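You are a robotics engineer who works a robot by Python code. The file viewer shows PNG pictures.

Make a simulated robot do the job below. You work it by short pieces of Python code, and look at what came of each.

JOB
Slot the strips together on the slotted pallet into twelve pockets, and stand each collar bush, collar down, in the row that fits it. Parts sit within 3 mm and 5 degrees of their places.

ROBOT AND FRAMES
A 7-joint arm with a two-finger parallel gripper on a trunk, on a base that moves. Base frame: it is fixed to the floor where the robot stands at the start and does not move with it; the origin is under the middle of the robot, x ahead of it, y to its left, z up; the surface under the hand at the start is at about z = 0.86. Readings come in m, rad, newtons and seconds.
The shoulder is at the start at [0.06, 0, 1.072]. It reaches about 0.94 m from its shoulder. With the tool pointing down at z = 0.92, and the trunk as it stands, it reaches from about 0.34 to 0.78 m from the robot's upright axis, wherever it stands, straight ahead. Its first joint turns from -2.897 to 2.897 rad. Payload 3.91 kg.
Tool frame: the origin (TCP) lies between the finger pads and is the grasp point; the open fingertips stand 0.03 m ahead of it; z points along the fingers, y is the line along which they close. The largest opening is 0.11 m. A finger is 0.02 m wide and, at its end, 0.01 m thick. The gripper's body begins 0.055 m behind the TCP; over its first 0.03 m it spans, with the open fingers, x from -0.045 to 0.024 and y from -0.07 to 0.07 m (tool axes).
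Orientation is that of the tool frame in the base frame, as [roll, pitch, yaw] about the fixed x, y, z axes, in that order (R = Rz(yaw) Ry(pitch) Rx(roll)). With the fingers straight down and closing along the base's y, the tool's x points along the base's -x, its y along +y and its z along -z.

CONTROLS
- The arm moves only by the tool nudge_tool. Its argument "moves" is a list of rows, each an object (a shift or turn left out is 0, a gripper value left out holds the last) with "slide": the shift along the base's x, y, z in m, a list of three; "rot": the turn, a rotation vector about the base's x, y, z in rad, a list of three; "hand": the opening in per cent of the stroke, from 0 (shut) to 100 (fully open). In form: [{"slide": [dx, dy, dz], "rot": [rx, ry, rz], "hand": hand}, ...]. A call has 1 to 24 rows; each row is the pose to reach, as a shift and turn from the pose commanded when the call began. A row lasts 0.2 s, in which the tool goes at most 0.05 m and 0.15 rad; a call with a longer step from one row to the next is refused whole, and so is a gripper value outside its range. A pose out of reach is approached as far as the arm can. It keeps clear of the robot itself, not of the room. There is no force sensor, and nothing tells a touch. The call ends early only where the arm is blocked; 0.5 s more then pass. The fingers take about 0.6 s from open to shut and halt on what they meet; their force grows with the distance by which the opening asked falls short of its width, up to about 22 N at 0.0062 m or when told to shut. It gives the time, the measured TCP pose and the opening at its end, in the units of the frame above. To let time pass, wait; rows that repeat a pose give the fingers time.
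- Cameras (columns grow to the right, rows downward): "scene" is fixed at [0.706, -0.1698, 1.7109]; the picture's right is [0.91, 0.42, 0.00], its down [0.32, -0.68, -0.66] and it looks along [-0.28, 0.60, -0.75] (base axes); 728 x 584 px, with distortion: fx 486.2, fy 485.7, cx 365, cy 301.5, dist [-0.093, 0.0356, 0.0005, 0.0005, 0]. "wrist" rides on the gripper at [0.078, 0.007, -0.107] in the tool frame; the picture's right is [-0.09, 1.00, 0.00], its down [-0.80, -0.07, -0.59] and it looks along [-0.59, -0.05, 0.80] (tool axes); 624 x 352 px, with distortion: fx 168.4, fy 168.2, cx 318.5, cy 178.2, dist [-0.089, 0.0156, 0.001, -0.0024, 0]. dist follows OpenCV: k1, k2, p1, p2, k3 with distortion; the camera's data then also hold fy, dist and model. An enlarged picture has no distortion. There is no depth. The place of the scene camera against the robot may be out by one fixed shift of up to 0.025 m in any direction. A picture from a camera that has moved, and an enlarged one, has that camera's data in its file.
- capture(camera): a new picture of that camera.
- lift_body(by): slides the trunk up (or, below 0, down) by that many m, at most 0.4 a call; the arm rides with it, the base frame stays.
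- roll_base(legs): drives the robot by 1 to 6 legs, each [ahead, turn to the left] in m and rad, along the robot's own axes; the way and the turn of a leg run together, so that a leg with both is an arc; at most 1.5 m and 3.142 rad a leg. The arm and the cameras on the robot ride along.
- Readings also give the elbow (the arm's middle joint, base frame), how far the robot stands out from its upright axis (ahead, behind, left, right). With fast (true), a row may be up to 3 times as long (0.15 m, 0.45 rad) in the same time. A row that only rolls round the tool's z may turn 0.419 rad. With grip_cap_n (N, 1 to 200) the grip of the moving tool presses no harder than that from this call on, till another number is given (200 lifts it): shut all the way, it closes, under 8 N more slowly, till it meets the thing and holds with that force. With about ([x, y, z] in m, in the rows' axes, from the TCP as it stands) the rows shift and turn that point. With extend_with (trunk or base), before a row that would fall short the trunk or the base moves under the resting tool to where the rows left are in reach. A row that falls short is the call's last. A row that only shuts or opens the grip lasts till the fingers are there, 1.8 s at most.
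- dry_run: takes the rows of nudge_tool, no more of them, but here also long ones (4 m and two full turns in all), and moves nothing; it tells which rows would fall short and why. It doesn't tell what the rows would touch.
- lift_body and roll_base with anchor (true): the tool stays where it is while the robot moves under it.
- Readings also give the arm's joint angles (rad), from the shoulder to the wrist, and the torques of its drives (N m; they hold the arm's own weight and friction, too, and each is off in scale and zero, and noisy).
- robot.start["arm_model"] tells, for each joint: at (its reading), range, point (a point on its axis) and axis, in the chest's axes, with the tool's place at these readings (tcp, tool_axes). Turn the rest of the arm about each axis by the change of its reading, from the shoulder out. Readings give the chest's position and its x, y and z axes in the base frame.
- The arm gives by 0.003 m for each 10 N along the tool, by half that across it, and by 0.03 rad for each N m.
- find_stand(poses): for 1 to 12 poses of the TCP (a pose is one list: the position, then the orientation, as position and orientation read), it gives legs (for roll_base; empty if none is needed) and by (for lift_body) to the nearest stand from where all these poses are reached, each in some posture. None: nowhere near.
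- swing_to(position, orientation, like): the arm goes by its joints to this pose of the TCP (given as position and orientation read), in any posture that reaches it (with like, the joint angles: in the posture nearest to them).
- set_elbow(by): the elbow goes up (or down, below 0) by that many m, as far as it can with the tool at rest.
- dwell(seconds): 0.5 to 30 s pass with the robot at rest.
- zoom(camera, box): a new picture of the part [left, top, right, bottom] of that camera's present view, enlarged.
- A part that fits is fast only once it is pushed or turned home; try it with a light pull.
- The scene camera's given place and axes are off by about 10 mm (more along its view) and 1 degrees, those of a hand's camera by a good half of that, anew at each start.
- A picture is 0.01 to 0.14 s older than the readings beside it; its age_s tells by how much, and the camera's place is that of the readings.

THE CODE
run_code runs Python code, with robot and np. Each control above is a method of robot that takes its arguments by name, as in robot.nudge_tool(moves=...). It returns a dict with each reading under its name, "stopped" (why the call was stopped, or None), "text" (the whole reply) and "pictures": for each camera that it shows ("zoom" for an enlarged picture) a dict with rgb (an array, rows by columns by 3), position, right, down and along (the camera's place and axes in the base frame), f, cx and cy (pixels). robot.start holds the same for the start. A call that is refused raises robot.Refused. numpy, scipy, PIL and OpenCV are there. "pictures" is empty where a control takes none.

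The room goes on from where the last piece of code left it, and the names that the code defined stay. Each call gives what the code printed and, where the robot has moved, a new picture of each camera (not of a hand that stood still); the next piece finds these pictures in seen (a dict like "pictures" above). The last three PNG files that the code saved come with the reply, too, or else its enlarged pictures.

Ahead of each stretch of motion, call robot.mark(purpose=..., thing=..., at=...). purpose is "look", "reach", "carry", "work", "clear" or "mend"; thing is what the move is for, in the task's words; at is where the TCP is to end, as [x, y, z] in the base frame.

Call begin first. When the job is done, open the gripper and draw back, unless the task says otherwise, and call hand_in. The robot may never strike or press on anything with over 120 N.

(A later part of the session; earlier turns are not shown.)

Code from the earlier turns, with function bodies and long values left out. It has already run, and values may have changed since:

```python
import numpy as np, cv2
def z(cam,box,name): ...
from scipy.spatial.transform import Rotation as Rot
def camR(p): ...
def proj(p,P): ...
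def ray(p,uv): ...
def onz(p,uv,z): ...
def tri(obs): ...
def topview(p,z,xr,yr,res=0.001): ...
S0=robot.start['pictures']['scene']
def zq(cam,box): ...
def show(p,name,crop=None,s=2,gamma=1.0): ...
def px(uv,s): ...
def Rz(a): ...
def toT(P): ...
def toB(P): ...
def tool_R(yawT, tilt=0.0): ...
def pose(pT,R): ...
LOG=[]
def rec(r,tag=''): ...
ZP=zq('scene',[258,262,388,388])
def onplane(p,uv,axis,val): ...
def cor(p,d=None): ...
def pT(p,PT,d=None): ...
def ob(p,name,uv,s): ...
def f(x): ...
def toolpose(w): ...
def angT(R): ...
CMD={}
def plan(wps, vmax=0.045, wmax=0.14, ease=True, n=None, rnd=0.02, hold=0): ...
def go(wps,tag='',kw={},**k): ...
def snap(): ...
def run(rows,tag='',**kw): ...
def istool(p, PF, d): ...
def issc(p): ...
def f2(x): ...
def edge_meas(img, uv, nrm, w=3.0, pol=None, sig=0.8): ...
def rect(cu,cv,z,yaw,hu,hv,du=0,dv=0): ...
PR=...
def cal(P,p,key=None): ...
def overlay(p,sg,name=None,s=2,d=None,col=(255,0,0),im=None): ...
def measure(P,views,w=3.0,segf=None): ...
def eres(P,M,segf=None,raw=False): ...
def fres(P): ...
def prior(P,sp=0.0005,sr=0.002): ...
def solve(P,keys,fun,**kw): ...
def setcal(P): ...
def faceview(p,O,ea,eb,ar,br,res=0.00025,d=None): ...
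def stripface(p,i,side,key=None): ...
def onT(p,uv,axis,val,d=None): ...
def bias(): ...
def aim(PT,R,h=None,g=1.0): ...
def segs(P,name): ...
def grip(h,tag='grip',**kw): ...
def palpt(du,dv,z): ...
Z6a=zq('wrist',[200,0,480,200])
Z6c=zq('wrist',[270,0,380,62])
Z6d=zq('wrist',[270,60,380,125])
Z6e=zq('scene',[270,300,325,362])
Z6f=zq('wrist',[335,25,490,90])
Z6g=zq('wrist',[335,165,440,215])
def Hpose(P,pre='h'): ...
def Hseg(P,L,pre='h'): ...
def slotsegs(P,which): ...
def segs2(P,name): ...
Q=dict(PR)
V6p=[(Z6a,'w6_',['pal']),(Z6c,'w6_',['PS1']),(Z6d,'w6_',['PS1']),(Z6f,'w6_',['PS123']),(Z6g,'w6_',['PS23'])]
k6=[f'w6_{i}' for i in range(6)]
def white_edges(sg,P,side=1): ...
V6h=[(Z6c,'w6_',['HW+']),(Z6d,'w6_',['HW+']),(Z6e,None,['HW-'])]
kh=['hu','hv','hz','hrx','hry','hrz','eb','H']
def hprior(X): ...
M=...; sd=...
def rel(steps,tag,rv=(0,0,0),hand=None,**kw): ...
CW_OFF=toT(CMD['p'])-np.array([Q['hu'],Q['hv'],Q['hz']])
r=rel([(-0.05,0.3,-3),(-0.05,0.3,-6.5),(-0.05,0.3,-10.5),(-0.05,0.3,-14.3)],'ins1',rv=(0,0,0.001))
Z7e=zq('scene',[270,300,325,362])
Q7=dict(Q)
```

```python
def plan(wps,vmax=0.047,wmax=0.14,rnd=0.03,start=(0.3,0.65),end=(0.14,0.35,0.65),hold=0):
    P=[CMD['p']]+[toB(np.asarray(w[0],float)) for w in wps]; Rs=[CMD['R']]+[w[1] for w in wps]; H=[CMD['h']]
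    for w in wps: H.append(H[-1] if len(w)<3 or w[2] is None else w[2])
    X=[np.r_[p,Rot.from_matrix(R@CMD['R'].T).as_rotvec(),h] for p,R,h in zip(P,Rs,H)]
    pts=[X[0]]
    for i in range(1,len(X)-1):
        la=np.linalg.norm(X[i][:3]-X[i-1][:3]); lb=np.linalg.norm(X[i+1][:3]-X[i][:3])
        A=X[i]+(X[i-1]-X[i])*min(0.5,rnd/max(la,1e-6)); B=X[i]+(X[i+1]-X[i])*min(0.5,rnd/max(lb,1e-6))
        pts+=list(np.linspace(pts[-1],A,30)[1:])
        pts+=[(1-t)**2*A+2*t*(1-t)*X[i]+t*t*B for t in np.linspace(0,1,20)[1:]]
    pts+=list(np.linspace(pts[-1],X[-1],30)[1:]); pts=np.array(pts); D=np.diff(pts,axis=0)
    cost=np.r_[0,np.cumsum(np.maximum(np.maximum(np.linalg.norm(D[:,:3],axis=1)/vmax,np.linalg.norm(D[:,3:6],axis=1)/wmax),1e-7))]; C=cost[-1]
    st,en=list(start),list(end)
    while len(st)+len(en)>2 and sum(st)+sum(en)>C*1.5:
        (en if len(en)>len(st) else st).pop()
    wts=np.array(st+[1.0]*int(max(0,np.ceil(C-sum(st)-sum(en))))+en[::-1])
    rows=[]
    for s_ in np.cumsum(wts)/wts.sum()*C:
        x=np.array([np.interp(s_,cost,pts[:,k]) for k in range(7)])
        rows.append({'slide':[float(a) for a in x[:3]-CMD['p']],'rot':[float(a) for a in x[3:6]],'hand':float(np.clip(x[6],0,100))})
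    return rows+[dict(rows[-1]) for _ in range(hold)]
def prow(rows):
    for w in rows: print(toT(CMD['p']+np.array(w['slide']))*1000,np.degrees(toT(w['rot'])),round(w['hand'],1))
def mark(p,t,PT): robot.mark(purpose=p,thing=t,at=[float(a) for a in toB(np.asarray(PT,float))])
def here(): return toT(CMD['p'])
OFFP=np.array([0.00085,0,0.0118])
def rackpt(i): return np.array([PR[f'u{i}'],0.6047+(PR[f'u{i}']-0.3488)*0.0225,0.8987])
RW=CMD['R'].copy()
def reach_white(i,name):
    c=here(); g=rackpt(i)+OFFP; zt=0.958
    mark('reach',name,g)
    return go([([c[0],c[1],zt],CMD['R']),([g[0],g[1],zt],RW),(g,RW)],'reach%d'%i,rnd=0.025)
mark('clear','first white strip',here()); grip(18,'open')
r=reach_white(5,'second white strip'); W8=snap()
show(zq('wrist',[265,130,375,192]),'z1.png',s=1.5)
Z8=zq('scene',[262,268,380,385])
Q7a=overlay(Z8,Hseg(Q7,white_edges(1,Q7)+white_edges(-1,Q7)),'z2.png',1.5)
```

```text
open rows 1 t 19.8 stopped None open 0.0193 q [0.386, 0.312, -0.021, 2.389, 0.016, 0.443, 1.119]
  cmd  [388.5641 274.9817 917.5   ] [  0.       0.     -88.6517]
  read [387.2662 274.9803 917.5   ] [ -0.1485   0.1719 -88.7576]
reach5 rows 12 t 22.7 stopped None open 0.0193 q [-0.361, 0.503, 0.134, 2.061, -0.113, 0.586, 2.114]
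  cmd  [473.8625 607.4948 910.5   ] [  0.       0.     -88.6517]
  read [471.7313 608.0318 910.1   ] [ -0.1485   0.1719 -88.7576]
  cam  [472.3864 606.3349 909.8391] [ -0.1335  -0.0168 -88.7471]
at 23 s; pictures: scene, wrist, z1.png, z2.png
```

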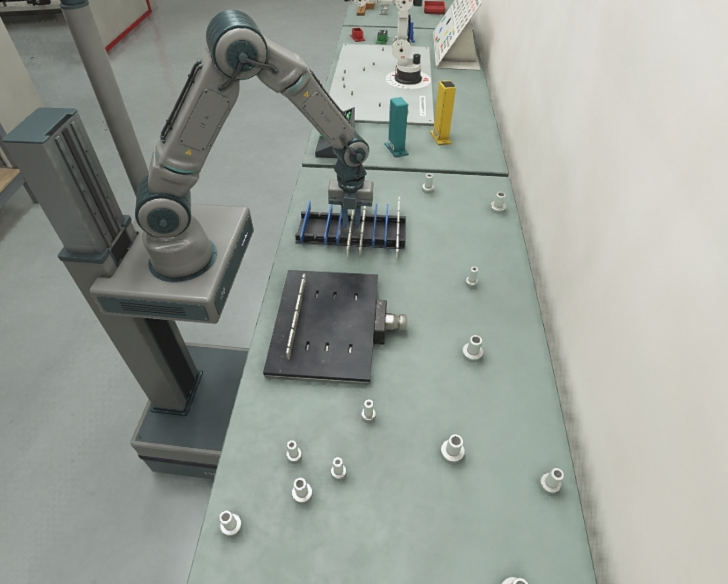

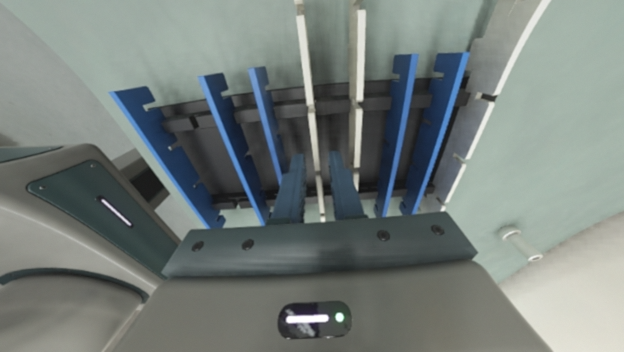

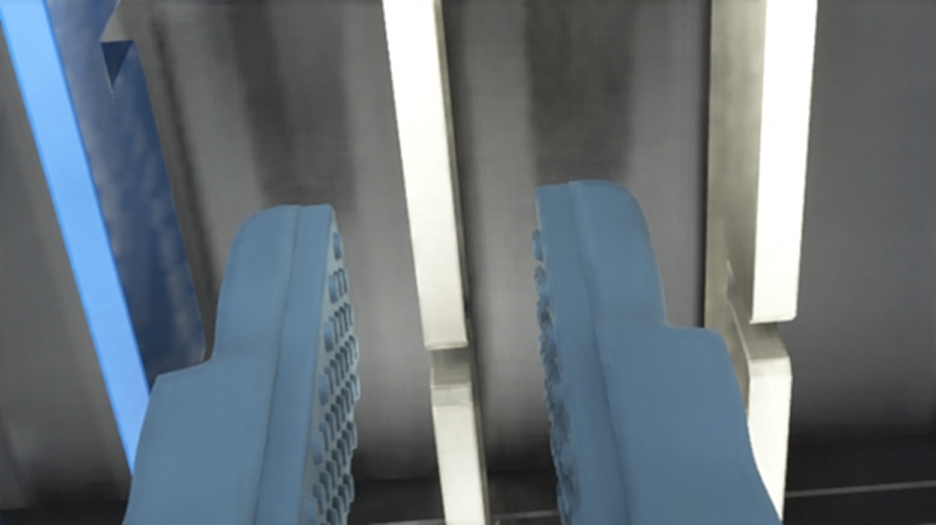

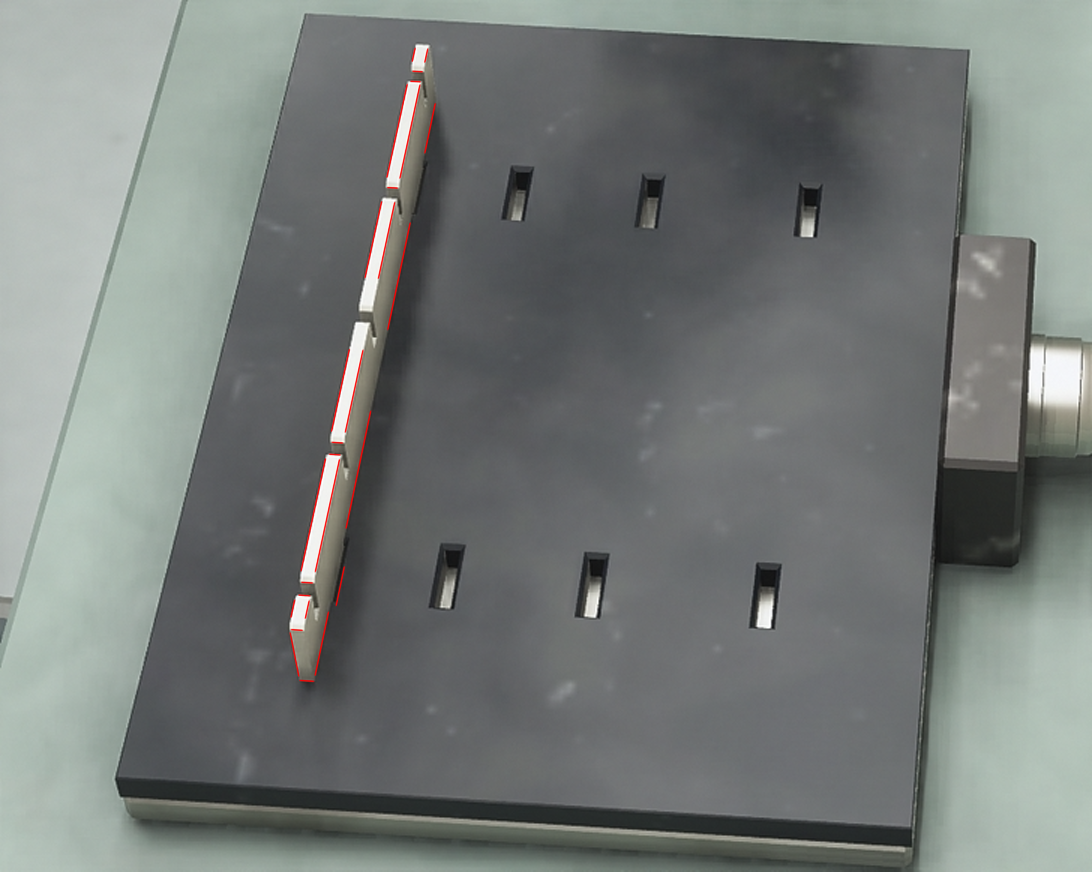

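```python
def zpts(cam,base,PTs,m=4,minw=0):
    uv=pT(base,np.array(PTs)); H,W_=base['rgb'].shape[:2]
    lo=uv.min(0)-m; hi=uv.max(0)+m
    if hi[0]-lo[0]<minw: c=(hi[0]+lo[0])/2; lo[0]=c-minw/2; hi[0]=c+minw/2
    return zq(cam,[max(0,lo[0]),max(0,lo[1]),min(W_,hi[0]),min(H,hi[1])])
ZTOP=PR['pz']+0.026
SU=[PR[f'su{i}'] for i in range(4)]
def carry_white(k,name):
    grip(0)
    c=here(); g=palpt(SU[k],0,ZTOP)+[0.00085,0.0002,0.0114]; zt=0.96
    mark('carry',name,g)
    return go([([c[0],c[1],zt],RW),([g[0],g[1]+0.01,zt-0.003],RW),(g+[0,0,0.013],RW)],'carry',rnd=0.025)
def segs2(P,name):
    if name=='HW+': return Hseg(P,white_edges(1,P))
    if name=='HW-': return Hseg(P,white_edges(-1,P))
    if name.startswith('PS'): return slotsegs(P,[(int(c),sg) for c in name[2:] for sg in (-1,1)])
    if name.startswith('PE'): return [slotsegs(P,[(int(name[2]),1)])[2]]
    if name.startswith('PW'):
        L=[]
        for c in name[2:]:
            for kk in (-1.5,-0.5,0.5,1.5):
                rc=rect(P['pu'],P['pv'],P['pz']+0.026,P['pyaw'],0.00203,0.02,P[f'su{c}'],kk*0.05); L+=[rc[0],rc[2]]
            for a in (0.1022,0.0978,0.0522):
                rc=rect(P['pu'],P['pv'],P['pz']+0.0245,P['pyaw'],0.0016,0.0,P[f'su{c}'],a); L+=[rc[1]]
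        return L
    return segs(P,name)
def report(Q,keys,sd,M):
    print(' '.join(f'{k}={Q[k]*1000:.2f}({sd[k]:.2f})' for k in keys))
    print('   ',' | '.join('%s %d %.2f'%(m[2],len(e),np.median(np.abs(e))) for m,e in zip(M,eres(Q,M,segs2,raw=True))))
kx=[f'wx_{i}' for i in range(6)]
def meas_white(k):
    W=snap(); Q=dict(PR); [Q.__setitem__(a,0.0) for a in kx]
    h=here()-[0.00085,0.0002,0.0114]; Q.update(hu=h[0],hv=h[1],hz=h[2],hrx=0,hry=0.002,hrz=PR['pyaw'])
    a=zq('wrist',[130,0,500,210]); c=zq('wrist',[270,0,380,62]); d=zq('wrist',[270,60,380,125]); l=zq('wrist',[170,0,310,120]); f_=zq('wrist',[325,20,490,95])
    e=zpts('scene',S0,[h+[0,0.0,0.005],h+[0,-0.118,-0.035]],3)
    free=''.join(str(j) for j in range(k+1,4)); put=''.join(str(j) for j in range(k))
    Vp=[(a,'wx_',['pal']+(['PS'+free] if free else [])),(c,'wx_',['PE%d'%k]),(d,'wx_',['PE%d'%k]),(l,'wx_',['PW'+put[-2:]])]+([(f_,'wx_',['PS'+free])] if free else [])
    for w in (7,4,2.5,2):
        M=measure(Q,Vp,w,segs2); sd=solve(Q,kx,lambda X:np.concatenate(eres(X,M,segs2)+[prior(X,0.001,0.002)]))
    report(Q,kx,sd,M)
    Vh=[(c,'wx_',['HW+']),(d,'wx_',['HW+']),(e,None,['HW-'])]; kh=['hu','hv','hz','hrx','hry','hrz']
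    for w in (7,4,2.5,2):
        M=measure(Q,Vh,w,segs2); sd=solve(Q,kh,lambda X:np.concatenate(eres(X,M,segs2)+[hprior(X)]))
    report(Q,kh,sd,M)
    dl=(palpt(SU[k],0,ZTOP)-[Q['hu'],Q['hv'],Q['hz']])*1000; dy=PR['pyaw']-Q['hrz']; print('delta',dl,'dyaw',dy*1000)
    dd=cal(Q,a,'wx_')
    overlay(a,segs2(Q,'pal')+segs2(Q,'PS0123')+segs2(Q,'HW+')+segs2(Q,'PW'+put),'z1.png',2,d=dd)
    overlay(c,segs2(Q,'PS0123')+segs2(Q,'HW+'),'z2.png',1.3,d=dd)
    overlay(e,segs2(Q,'PS0123')+segs2(Q,'HW-'),'z3.png',1.4)
    return dl,dy,Q
carry_white(1,'second white strip'); dl,dy,Qh=meas_white(1)
```

```text
grip rows 1 t 23.2 stopped None open 0.0034 q [-0.361, 0.503, 0.134, 2.061, -0.113, 0.585, 2.114]
  cmd  [473.8625 607.4948 910.5   ] [  0.       0.     -88.6517]
  read [471.7672 608.1252 910.1   ] [ -0.1485   0.1719 -88.7576]
carry rows 12 t 25.9 stopped None open 0.0034 q [0.374, 0.328, 0.005, 2.286, -0.003, 0.531, 1.176]
  cmd  [422.4863 275.9484 931.7879] [  0.       0.     -88.6517]
  read [421.8787 275.2973 932.3   ] [ -0.1485   0.1719 -88.7576]
  cam  [422.2133 275.8851 930.8834] [ -0.1468   0.0994 -88.6799]
wx_0=-0.34(0.15) wx_1=0.63(0.17) wx_2=-0.74(0.12) wx_3=-5.78(1.29) wx_4=-1.58(0.75) wx_5=-0.12(0.75)
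    pal 20 0.15 | PS23 30 0.44 | PE1 6 0.32 | PE1 4 0.28 | PW0 31 0.31 | PS23 53 0.08
hu=421.63(0.01) hv=275.36(0.02) hz=920.88(0.05) hrx=2.03(0.56) hry=4.69(0.70) hrz=22.92(0.13)
    HW+ 29 0.16 | HW+ 29 0.16 | HW- 74 0.13
delta [  0.0064   0.3839 -13.4943] dyaw -0.38601124473575804
at 26 s; pictures: scene, wrist, z1.png, z2.png, z3.png
```

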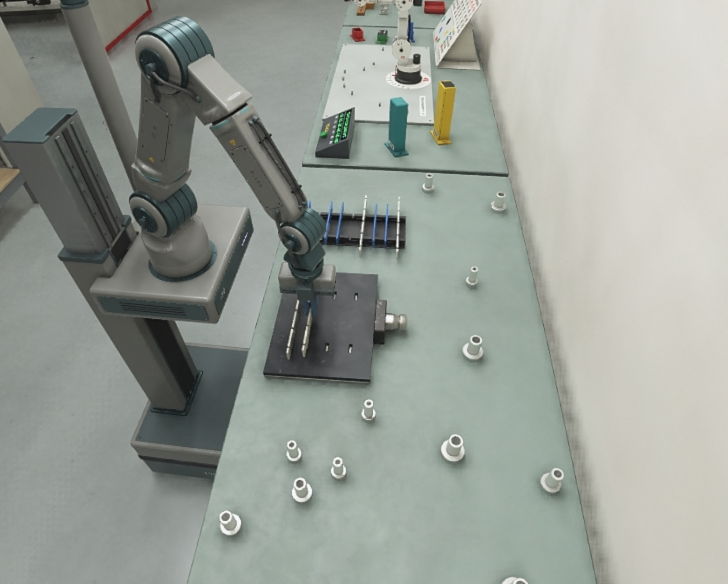

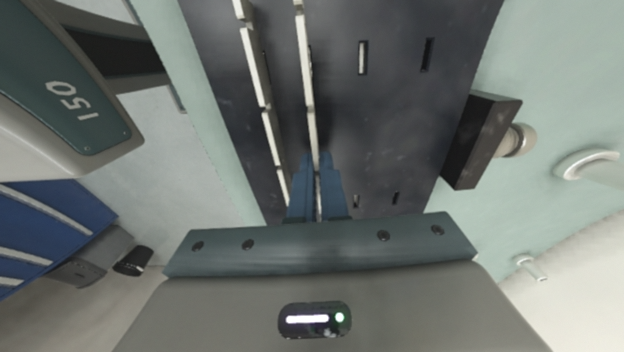

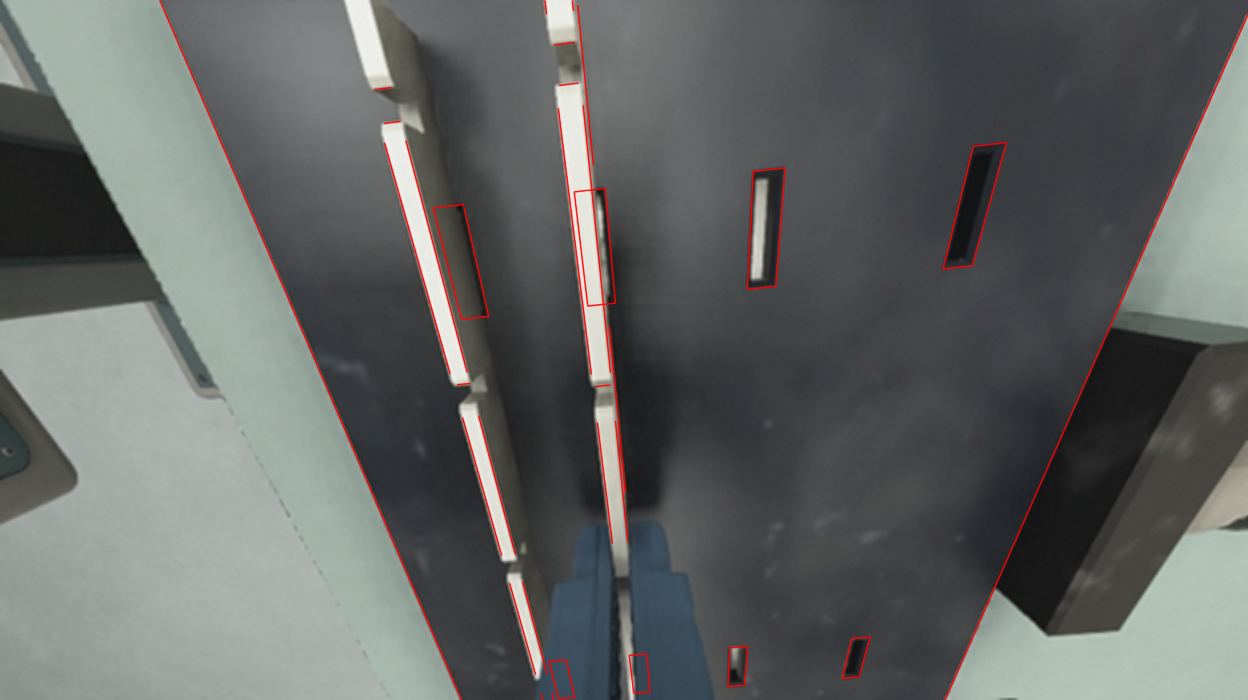

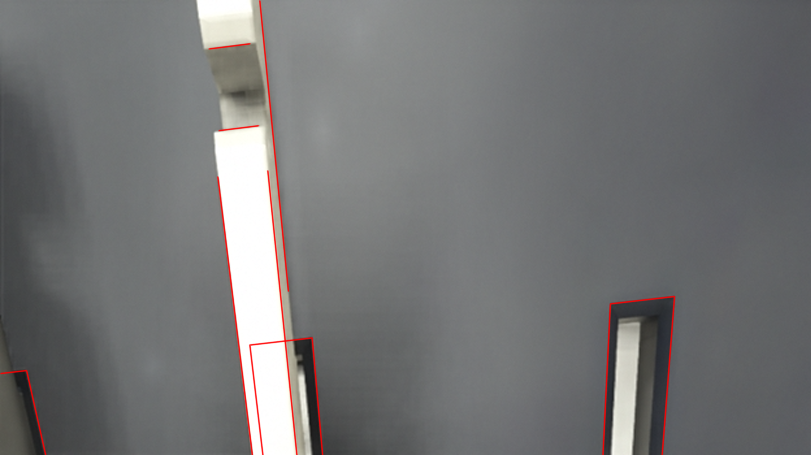

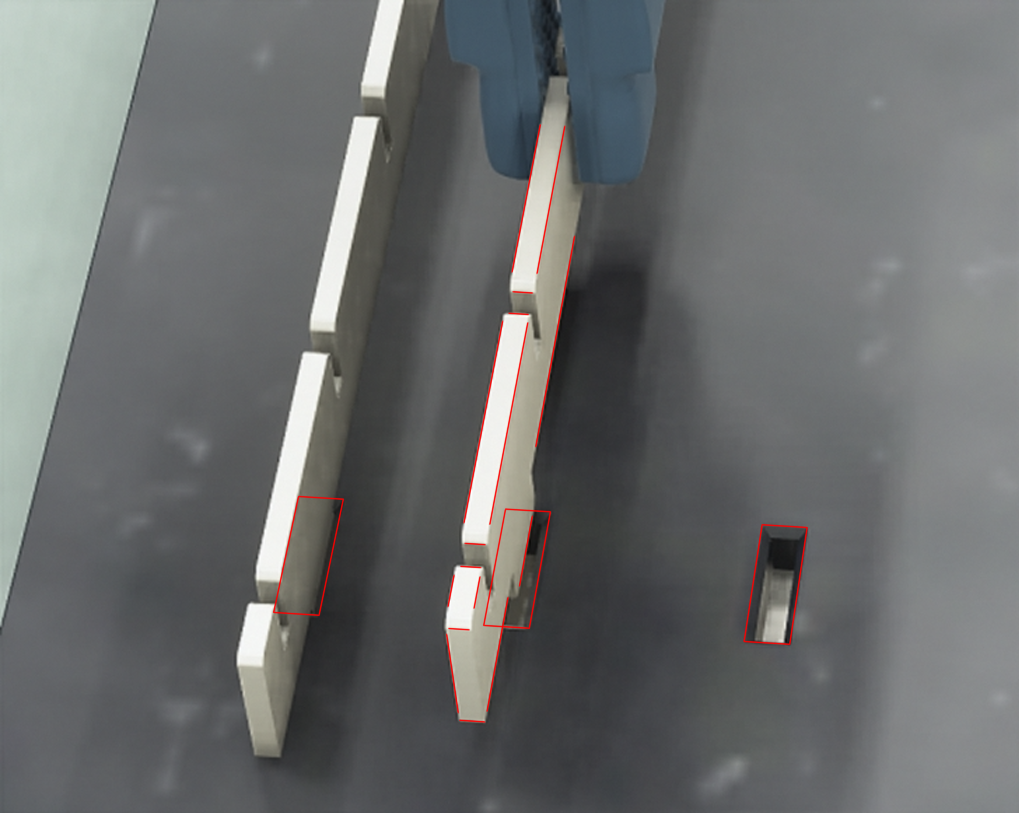

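```python
def ins_white(k,dl,dy):
    z=dl[2]-1.0
    r=rel([(dl[0],dl[1],z*f) for f in (0.21,0.46,0.74,1.0)],'ins',rv=(0,0,dy))
    t=palpt(SU[k],0,ZTOP); Q=dict(PR); Q.update(hu=t[0],hv=t[1],hz=t[2],hrx=0,hry=0,hrz=PR['pyaw'])
    e=zpts('scene',S0,[t+[0,0.0,0.005],t+[0,-0.118,-0.035]],3)
    overlay(e,segs2(Q,'HW-'),'z3.png',1.4)
    kh=['hu','hz']
    for w in (6,3,2):
        M=measure(Q,[(e,None,['HW-'])],w,segs2); sd=solve(Q,kh,lambda X:np.concatenate(eres(X,M,segs2)))
    report(Q,kh,sd,M); err=(np.array([Q['hu'],Q['hv'],Q['hz']])-t)*1000; print('seat err',err,r['joint torques'])
    med=np.median(np.abs(np.concatenate(eres(Q,M,segs2,raw=True))))
    return r['stopped'] is None and np.abs(err).max()<0.8 and med<0.5
if ins_white(1,dl,dy):
    mark('clear','second white strip',here()); grip(18,'open')
    reach_white(6,'third white strip')
    show(zq('wrist',[265,130,375,192]),'z1.png',s=1.5)
```

```text
ins rows 4 t 27.0 stopped None open 0.0034 q [0.37, 0.36, 0.003, 2.293, -0.003, 0.49, 1.176]
  cmd  [422.4927 276.3323 917.2935] [  0.       0.     -88.6738]
  read [421.0376 277.0127 918.6   ] [ -0.1485   0.1719 -88.7576]
hu=421.74(0.02) hz=907.77(0.05)
    HW- 70 0.26
seat err [0.1012 0.     0.3853] [-0.41, -11.43, 0.04, -4.4, -0.07, -0.15, 0.11]
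open rows 1 t 27.6 stopped None open 0.0195 q [0.37, 0.361, 0.005, 2.293, -0.002, 0.489, 1.176]
  cmd  [422.4927 276.3323 917.2935] [  0.       0.     -88.6738]
  read [421.3101 277.4436 916.8   ] [ -0.1485   0.1719 -88.7576]
reach6 rows 12 t 30.4 stopped None open 0.0195 q [-0.351, 0.557, 0.119, 1.958, -0.103, 0.634, 2.075]
  cmd  [504.9027 608.1932 910.5   ] [  0.       0.     -88.6517]
  read [504.5126 609.1589 909.6   ] [ -0.1485   0.0573 -88.7576]
at 30 s; pictures: scene, wrist, z3.png, z1.png
```

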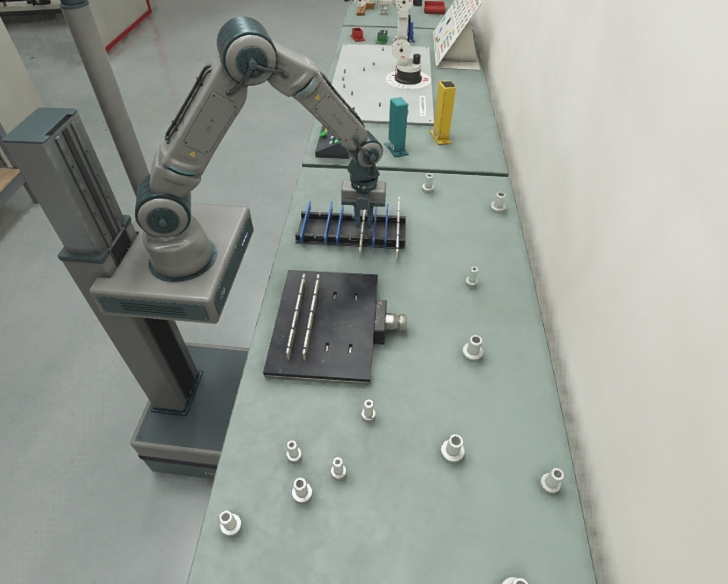

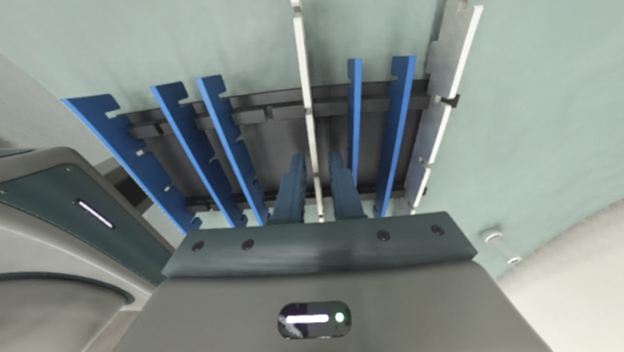

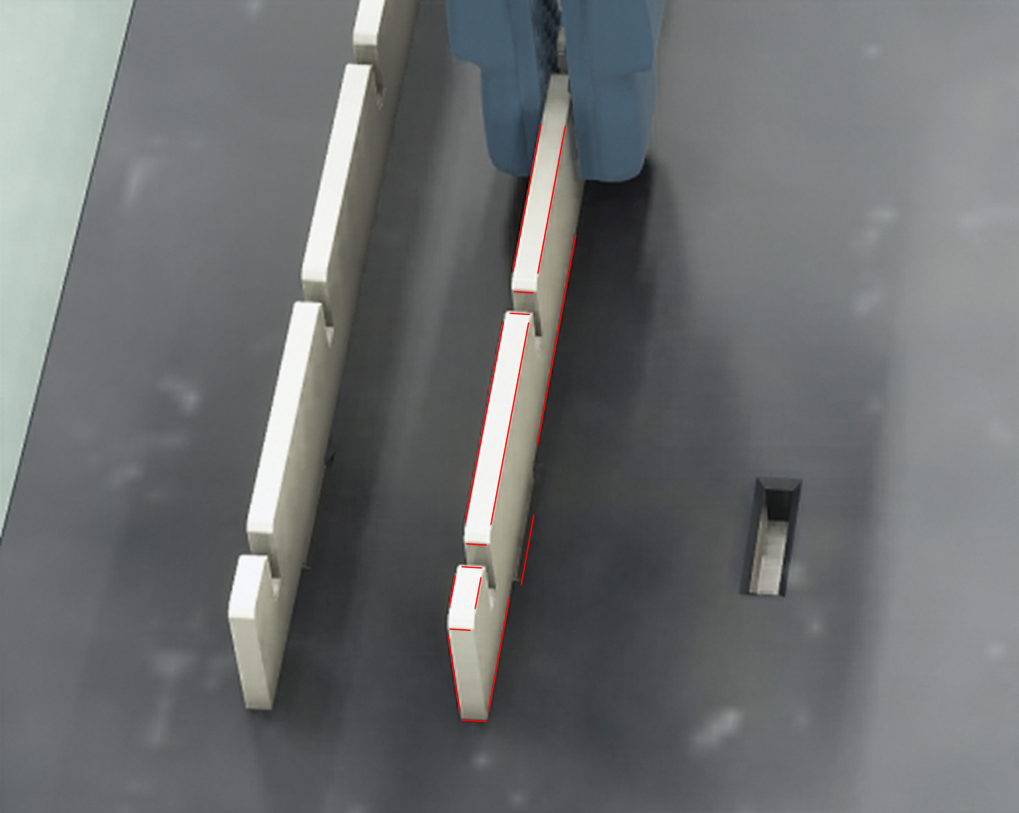

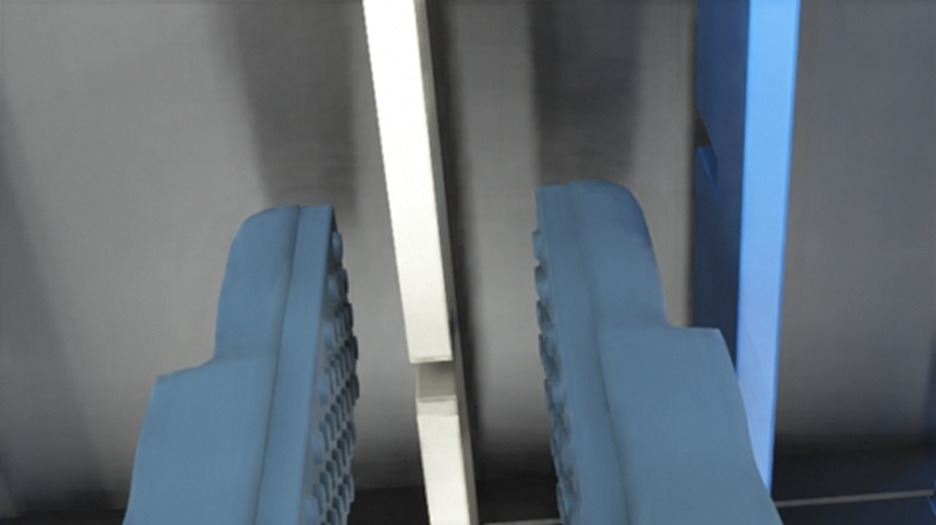

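```python
carry_white(2,'third white strip'); dl,dy,Qh=meas_white(2)
```

```text
grip rows 1 t 31.0 stopped None open 0.0031 q [-0.349, 0.557, 0.119, 1.96, -0.103, 0.632, 2.073]
  cmd  [504.9027 608.1932 910.5   ] [  0.       0.     -88.6517]
  read [503.0122 608.878  910.    ] [ -0.1485   0.0573 -88.7576]
carry rows 12 t 33.7 stopped None open 0.0031 q [0.342, 0.401, 0.017, 2.161, -0.012, 0.583, 1.225]
  cmd  [464.5209 276.8957 931.7879] [  0.       0.     -88.6517]
  read [463.763 277.536 930.1  ] [ -0.1485   0.1719 -88.7576]
  cam  [463.6567 275.9609 929.0026] [ -0.1211   0.0828 -88.5973]
wx_0=1.03(0.15) wx_1=0.37(0.21) wx_2=-2.23(0.15) wx_3=-4.83(1.78) wx_4=-3.03(0.75) wx_5=0.58(0.69)
    pal 21 0.16 | PS3 15 0.53 | PE2 6 0.04 | PE2 9 0.43 | PW01 60 0.37 | PS3 27 0.07
hu=464.32(0.01) hv=275.98(0.02) hz=921.38(0.05) hrx=0.87(0.47) hry=8.07(0.70) hrz=21.83(0.12)
    HW+ 29 0.19 | HW+ 29 0.08 | HW- 74 0.12
delta [ -0.6484   0.7116 -13.9968] dyaw 0.7001586699360296
at 34 s; pictures: scene, wrist, z1.png, z2.png, z3.png
```

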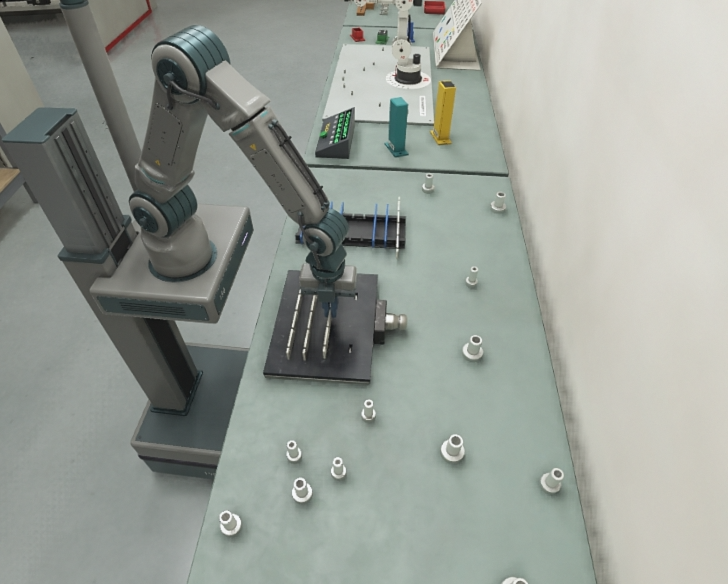

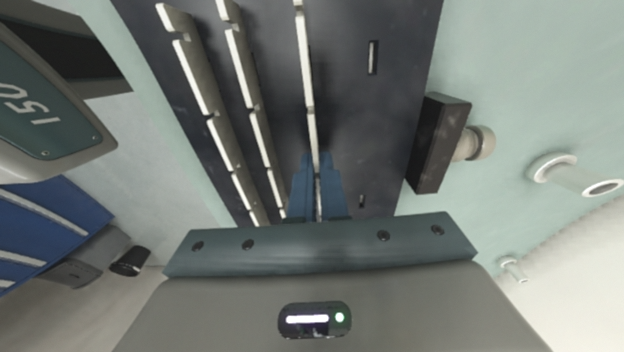

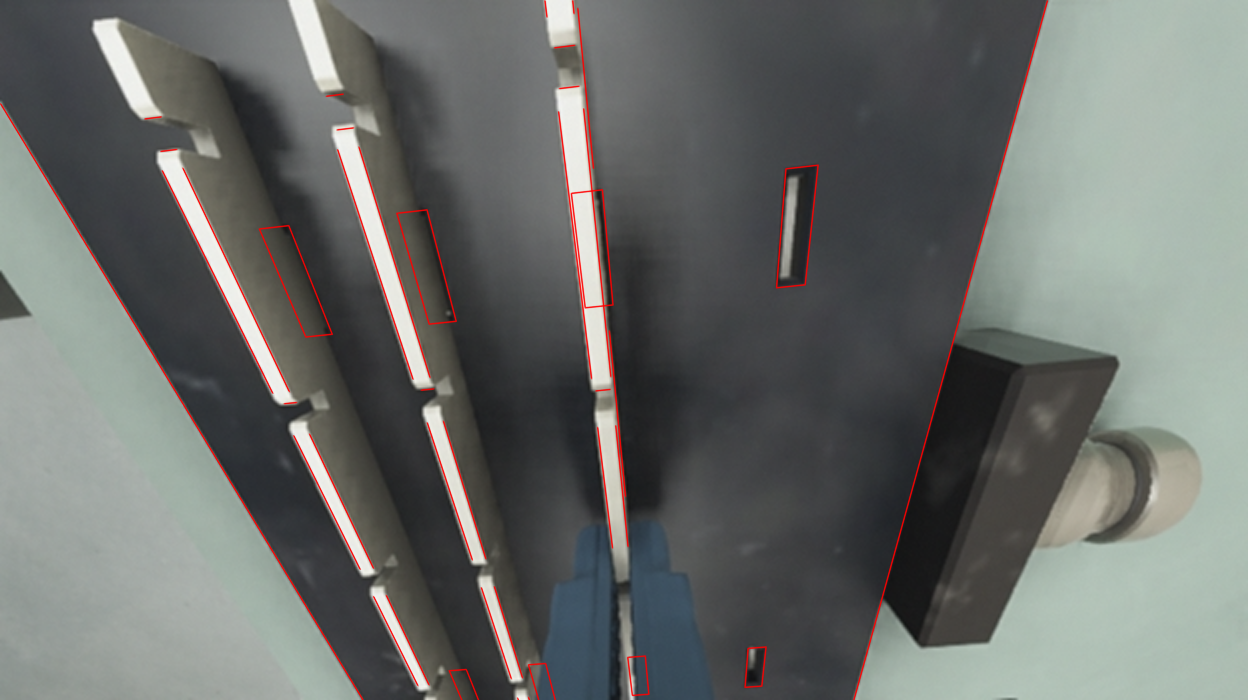

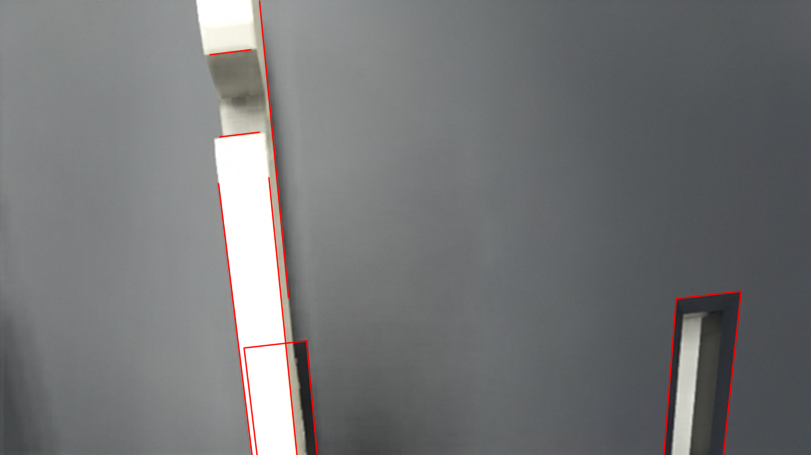

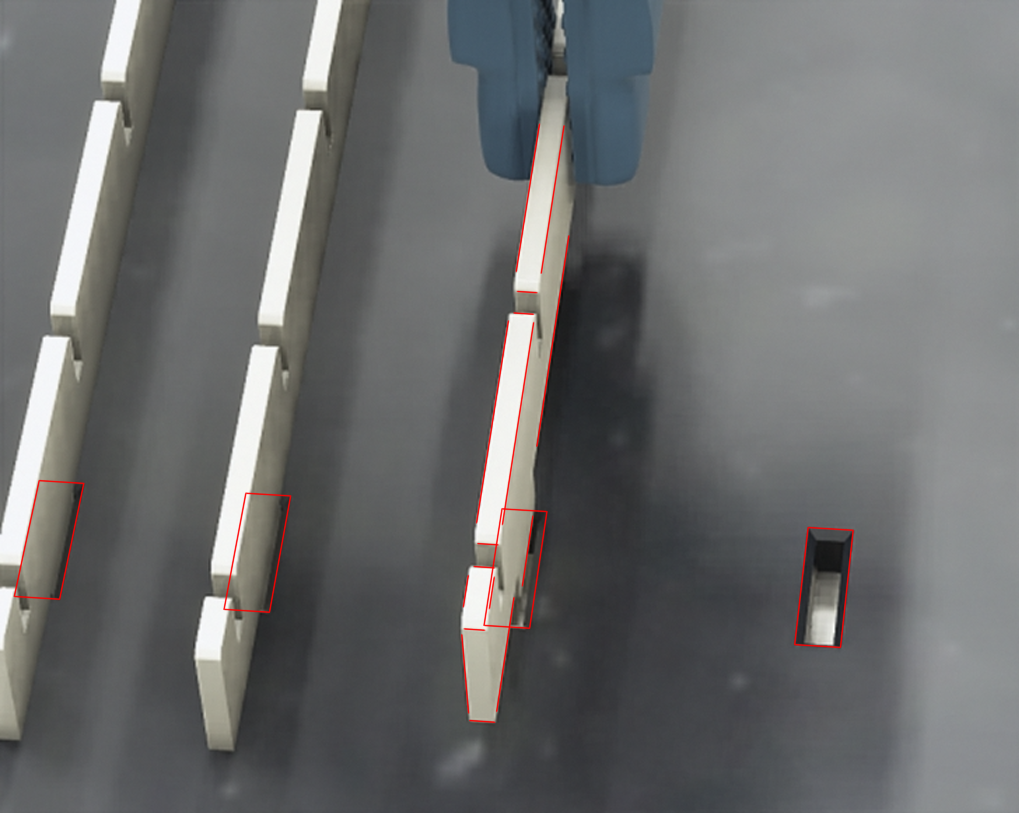

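```python
dl[0]+=25*Qh['hry']
if ins_white(2,dl,dy):
    mark('clear','third white strip',here()); grip(18,'open')
    reach_white(9,'fourth white strip')
    show(zq('wrist',[265,130,375,192]),'z1.png',s=1.5)
```

```text
ins rows 4 t 34.8 stopped None open 0.0031 q [0.339, 0.429, 0.016, 2.169, -0.012, 0.545, 1.227]
  cmd  [464.0743 277.6073 916.791 ] [  0.       0.     -88.6116]
  read [463.6904 278.7422 918.3   ] [ -0.1485   0.0573 -88.7576]
hu=464.06(0.02) hz=908.08(0.06)
    HW- 71 0.28
seat err [0.3864 0.     0.6947] [0.43, -13.17, 0.44, -4.66, 0.12, -0.03, -0.03]
open rows 1 t 35.4 stopped None open 0.0194 q [0.337, 0.431, 0.016, 2.171, -0.012, 0.541, 1.227]
  cmd  [464.0743 277.6073 916.791 ] [  0.       0.     -88.6116]
  read [463.5612 278.6846 916.8   ] [ -0.034    0.0573 -88.7576]
reach9 rows 13 t 38.5 stopped None open 0.0194 q [-0.307, 0.721, 0.101, 1.63, -0.093, 0.798, 1.99]
  cmd  [598.0307 610.2886 910.5   ] [  0.       0.     -88.6517]
  read [596.5965 611.3013 910.3   ] [ -0.1485   0.0573 -88.7576]
at 38 s; pictures: scene, wrist, z3.png, z1.png
```

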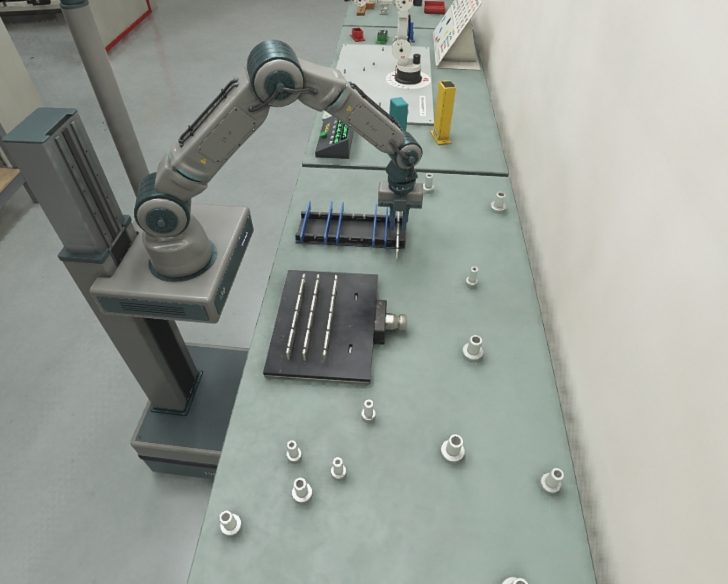

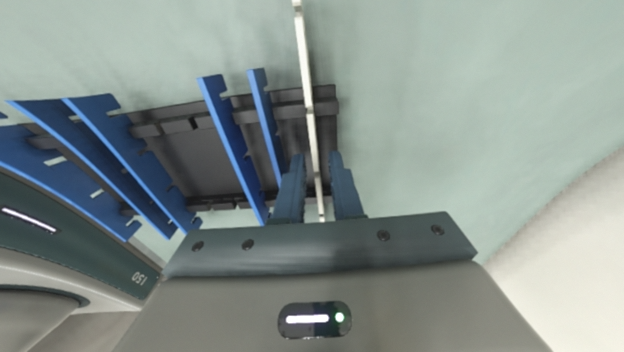

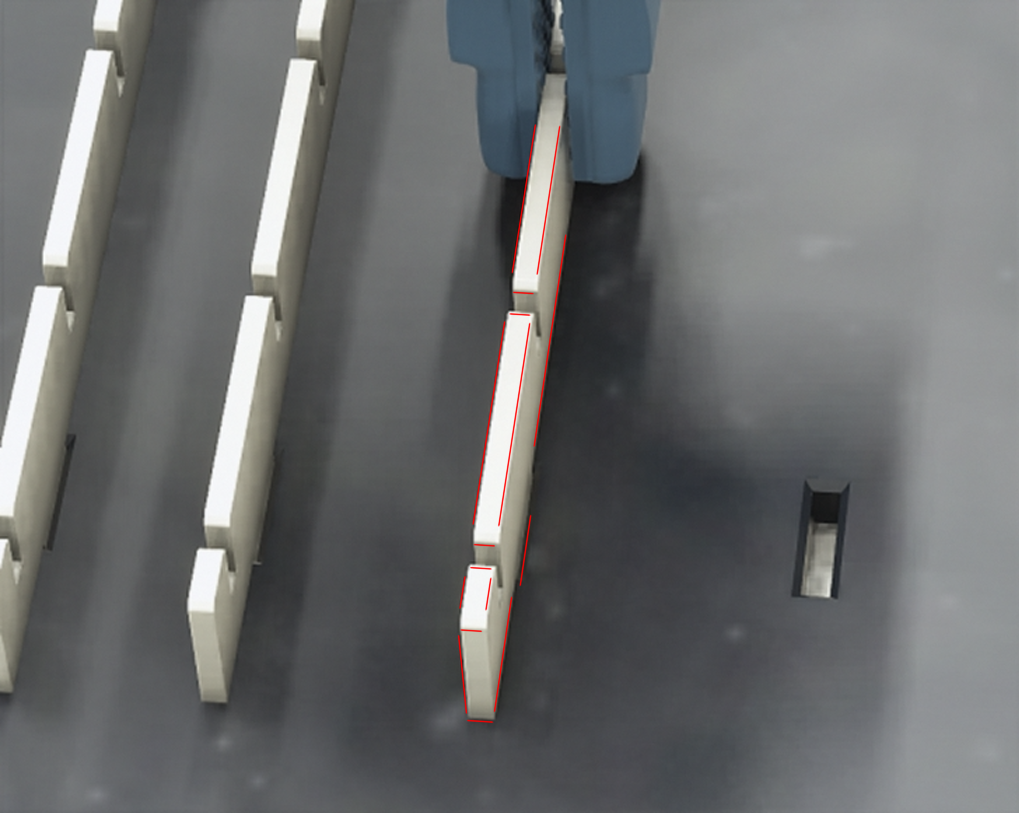

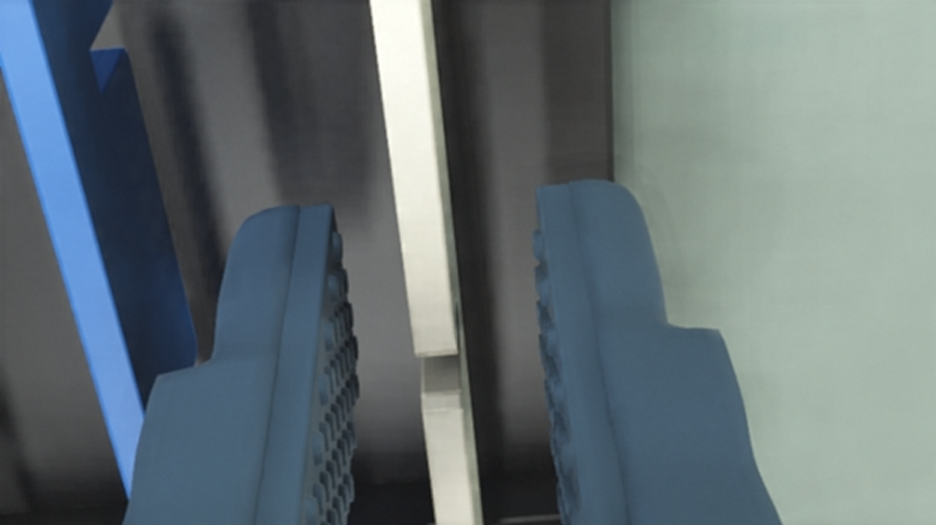

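```python
print(onT(ZP,px([(903,467),(897,563)],1.5),0,PR['pu']+0.111)*1000)
print(onT(ZP,px([(903,467),(970,470),(917,260)],1.5),2,0.905)*1000)
zb=onT(ZP,px([(903,467)],1.5),1,PR['pv']-0.045)[0][2]; print(zb)
if zb<0.91:
    grip(0)
    c=here(); g=palpt(SU[3],0,ZTOP)+[0.0006,0.0005,0.0114]
    mark('carry','fourth white strip',g)
    go([([c[0],c[1],0.964],RW),([g[0]+0.012,0.44,0.966],RW),([g[0],g[1]+0.01,0.957],RW),(g+[0,0,0.013],RW)],'carry',rnd=0.025)
    dl,dy,Qh=meas_white(3)
```

```text
[[561.2624 288.2076 842.4825]
 [561.2624 271.0743 811.8071]]
[[563.8393 239.0716 905.    ]
 [584.6225 239.9309 905.    ]
 [561.5415 325.3555 905.    ]]
0.9147690745413805
at 38 s; pictures: none, as the robot has not moved
```

```python
grip(0)
c=here(); g=palpt(SU[3],0,ZTOP)+[0.0006,0.0005,0.0114]
mark('carry','fourth white strip',g)
go([([c[0],c[1],0.966],RW),([g[0]+0.010,0.44,0.968],RW),([g[0],g[1]+0.01,0.957],RW),(g+[0,0,0.013],RW)],'carry',rnd=0.025)
dl,dy,Qh=meas_white(3)
```

```text
grip rows 1 t 39.0 stopped None open 0.0032 q [-0.307, 0.721, 0.101, 1.63, -0.093, 0.796, 1.99]
  cmd  [598.0307 610.2886 910.5   ] [  0.       0.     -88.6517]
  read [596.5748 611.5239 909.9   ] [ -0.1485   0.0573 -88.7576]
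carry rows 12 t 41.8 stopped None open 0.0033 q [0.316, 0.48, 0.035, 2.009, -0.026, 0.653, 1.276]
  cmd  [514.3136 278.3235 931.7879] [  0.       0.     -88.6517]
  read [512.3747 279.4417 931.9   ] [ -0.034    0.0573 -88.7576]
  cam  [511.9537 279.2263 930.9762] [ -0.1204  -0.0453 -88.6537]
wx_0=0.34(0.18) wx_1=1.04(0.23) wx_2=-0.70(0.16) wx_3=-1.79(1.82) wx_4=1.94(1.04) wx_5=3.85(1.34)
    pal 16 0.48 | PE3 5 0.23 | PE3 9 0.21 | PW12 59 0.29
hu=512.53(0.01) hv=278.11(0.02) hz=920.04(0.05) hrx=-1.49(0.52) hry=-0.13(0.70) hrz=22.54(0.12)
    HW+ 28 0.28 | HW+ 29 0.18 | HW- 74 0.14
delta [  1.1836  -0.291  -12.6483] dyaw -0.011909334800355026
at 42 s; pictures: scene, wrist, z1.png, z2.png, z3.png
```

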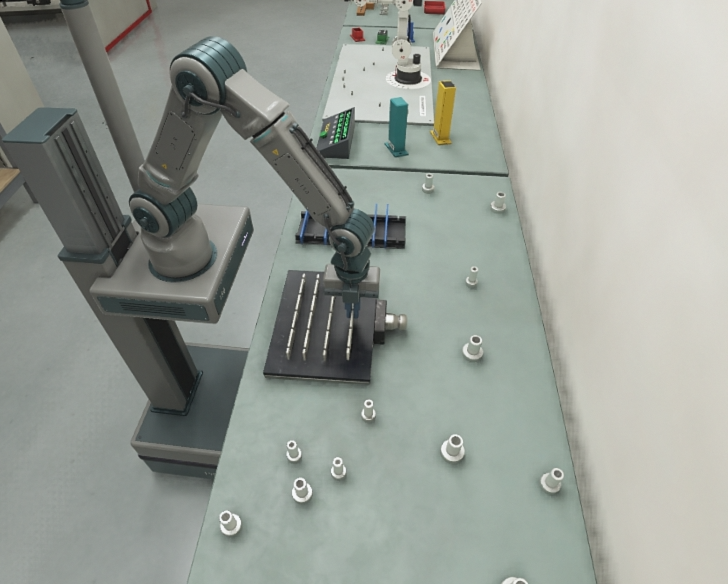

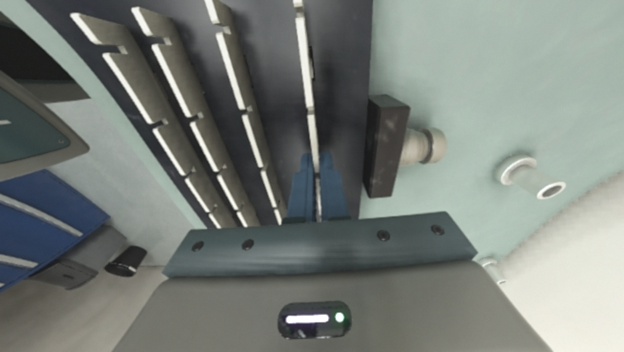

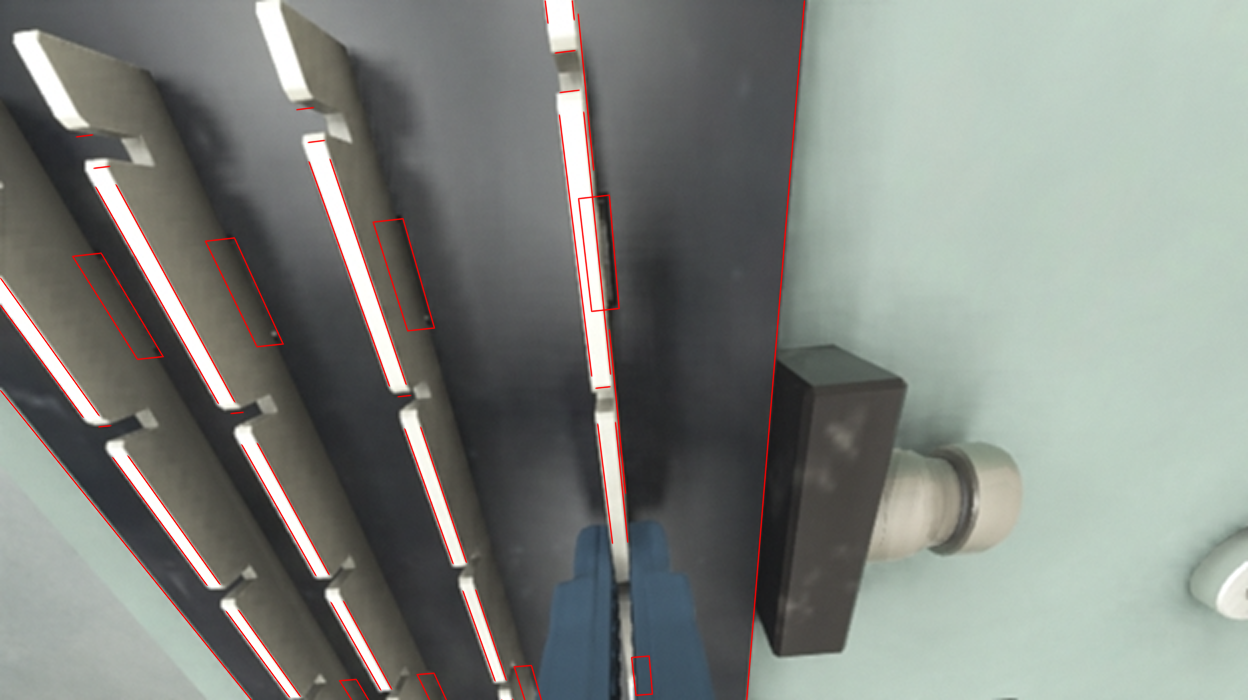

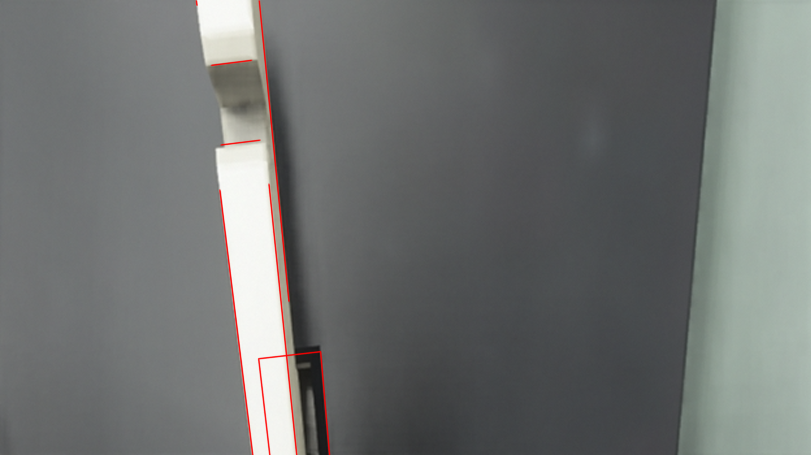

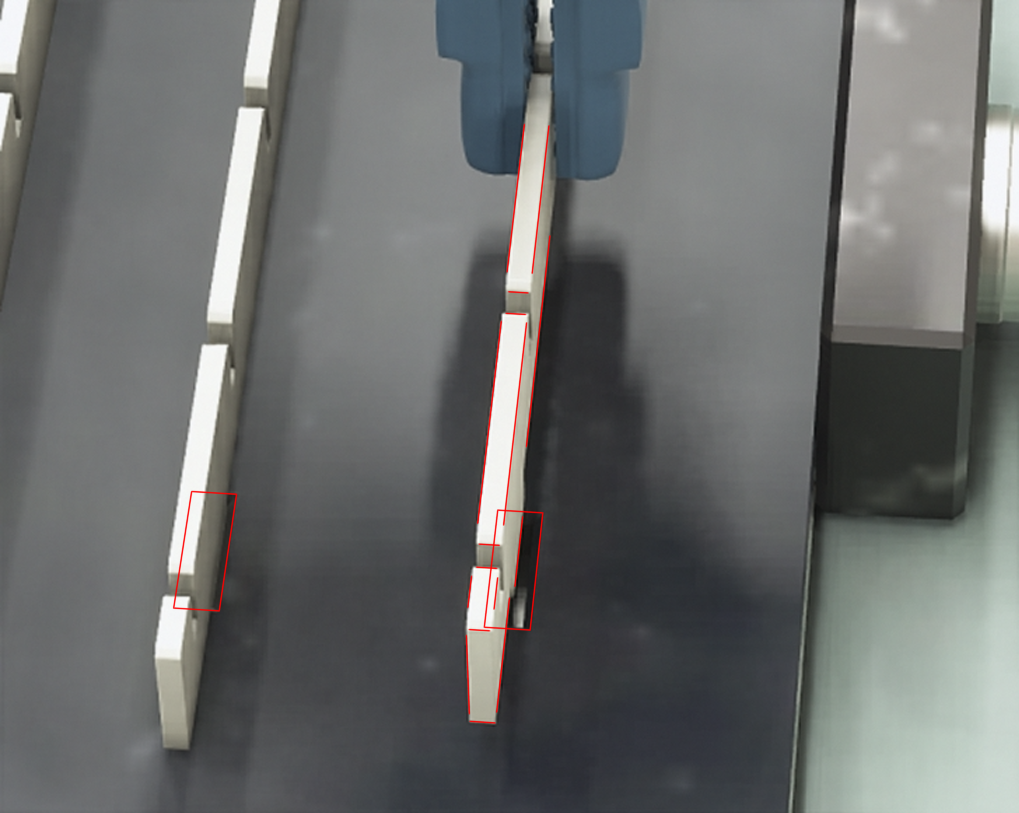

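```python
_segs2=segs2
def segs2(P,name):
    if name.startswith('PE'):
        L=_segs2(P,name)
        for sg in (1,-1): L+=[rect(P['pu'],P['pv'],P['pz'],P['pyaw'],0.0009,0.0,P['su'+name[2]]+0.0026,P['sv']+sg*P['shv'])[1]]*4
        return L
    if name.startswith('PW'):
        L=_segs2(P,name); return L+[s_ for s_ in L if np.linalg.norm(s_[0]-s_[1])<0.005]*2
    return _segs2(P,name)
dl,dy,Qh=meas_white(3)
```

```text
cam  [511.9537 279.2263 930.9762] [ -0.1204  -0.0453 -88.6537]
wx_0=0.34(0.17) wx_1=1.40(0.23) wx_2=-0.40(0.17) wx_3=-2.15(1.82) wx_4=-0.52(0.97) wx_5=7.76(0.83)
    pal 17 0.68 | PE3 10 0.23 | PE3 13 0.37 | PW12 65 0.35
hu=512.58(0.01) hv=277.72(0.02) hz=920.70(0.06) hrx=0.09(0.60) hry=-0.56(0.87) hrz=22.46(0.14)
    HW+ 28 0.50 | HW+ 27 1.06 | HW- 74 0.18
delta [  1.1337   0.1081 -13.3133] dyaw 0.07033003021952172
at 42 s; pictures: z1.png, z2.png, z3.png
```

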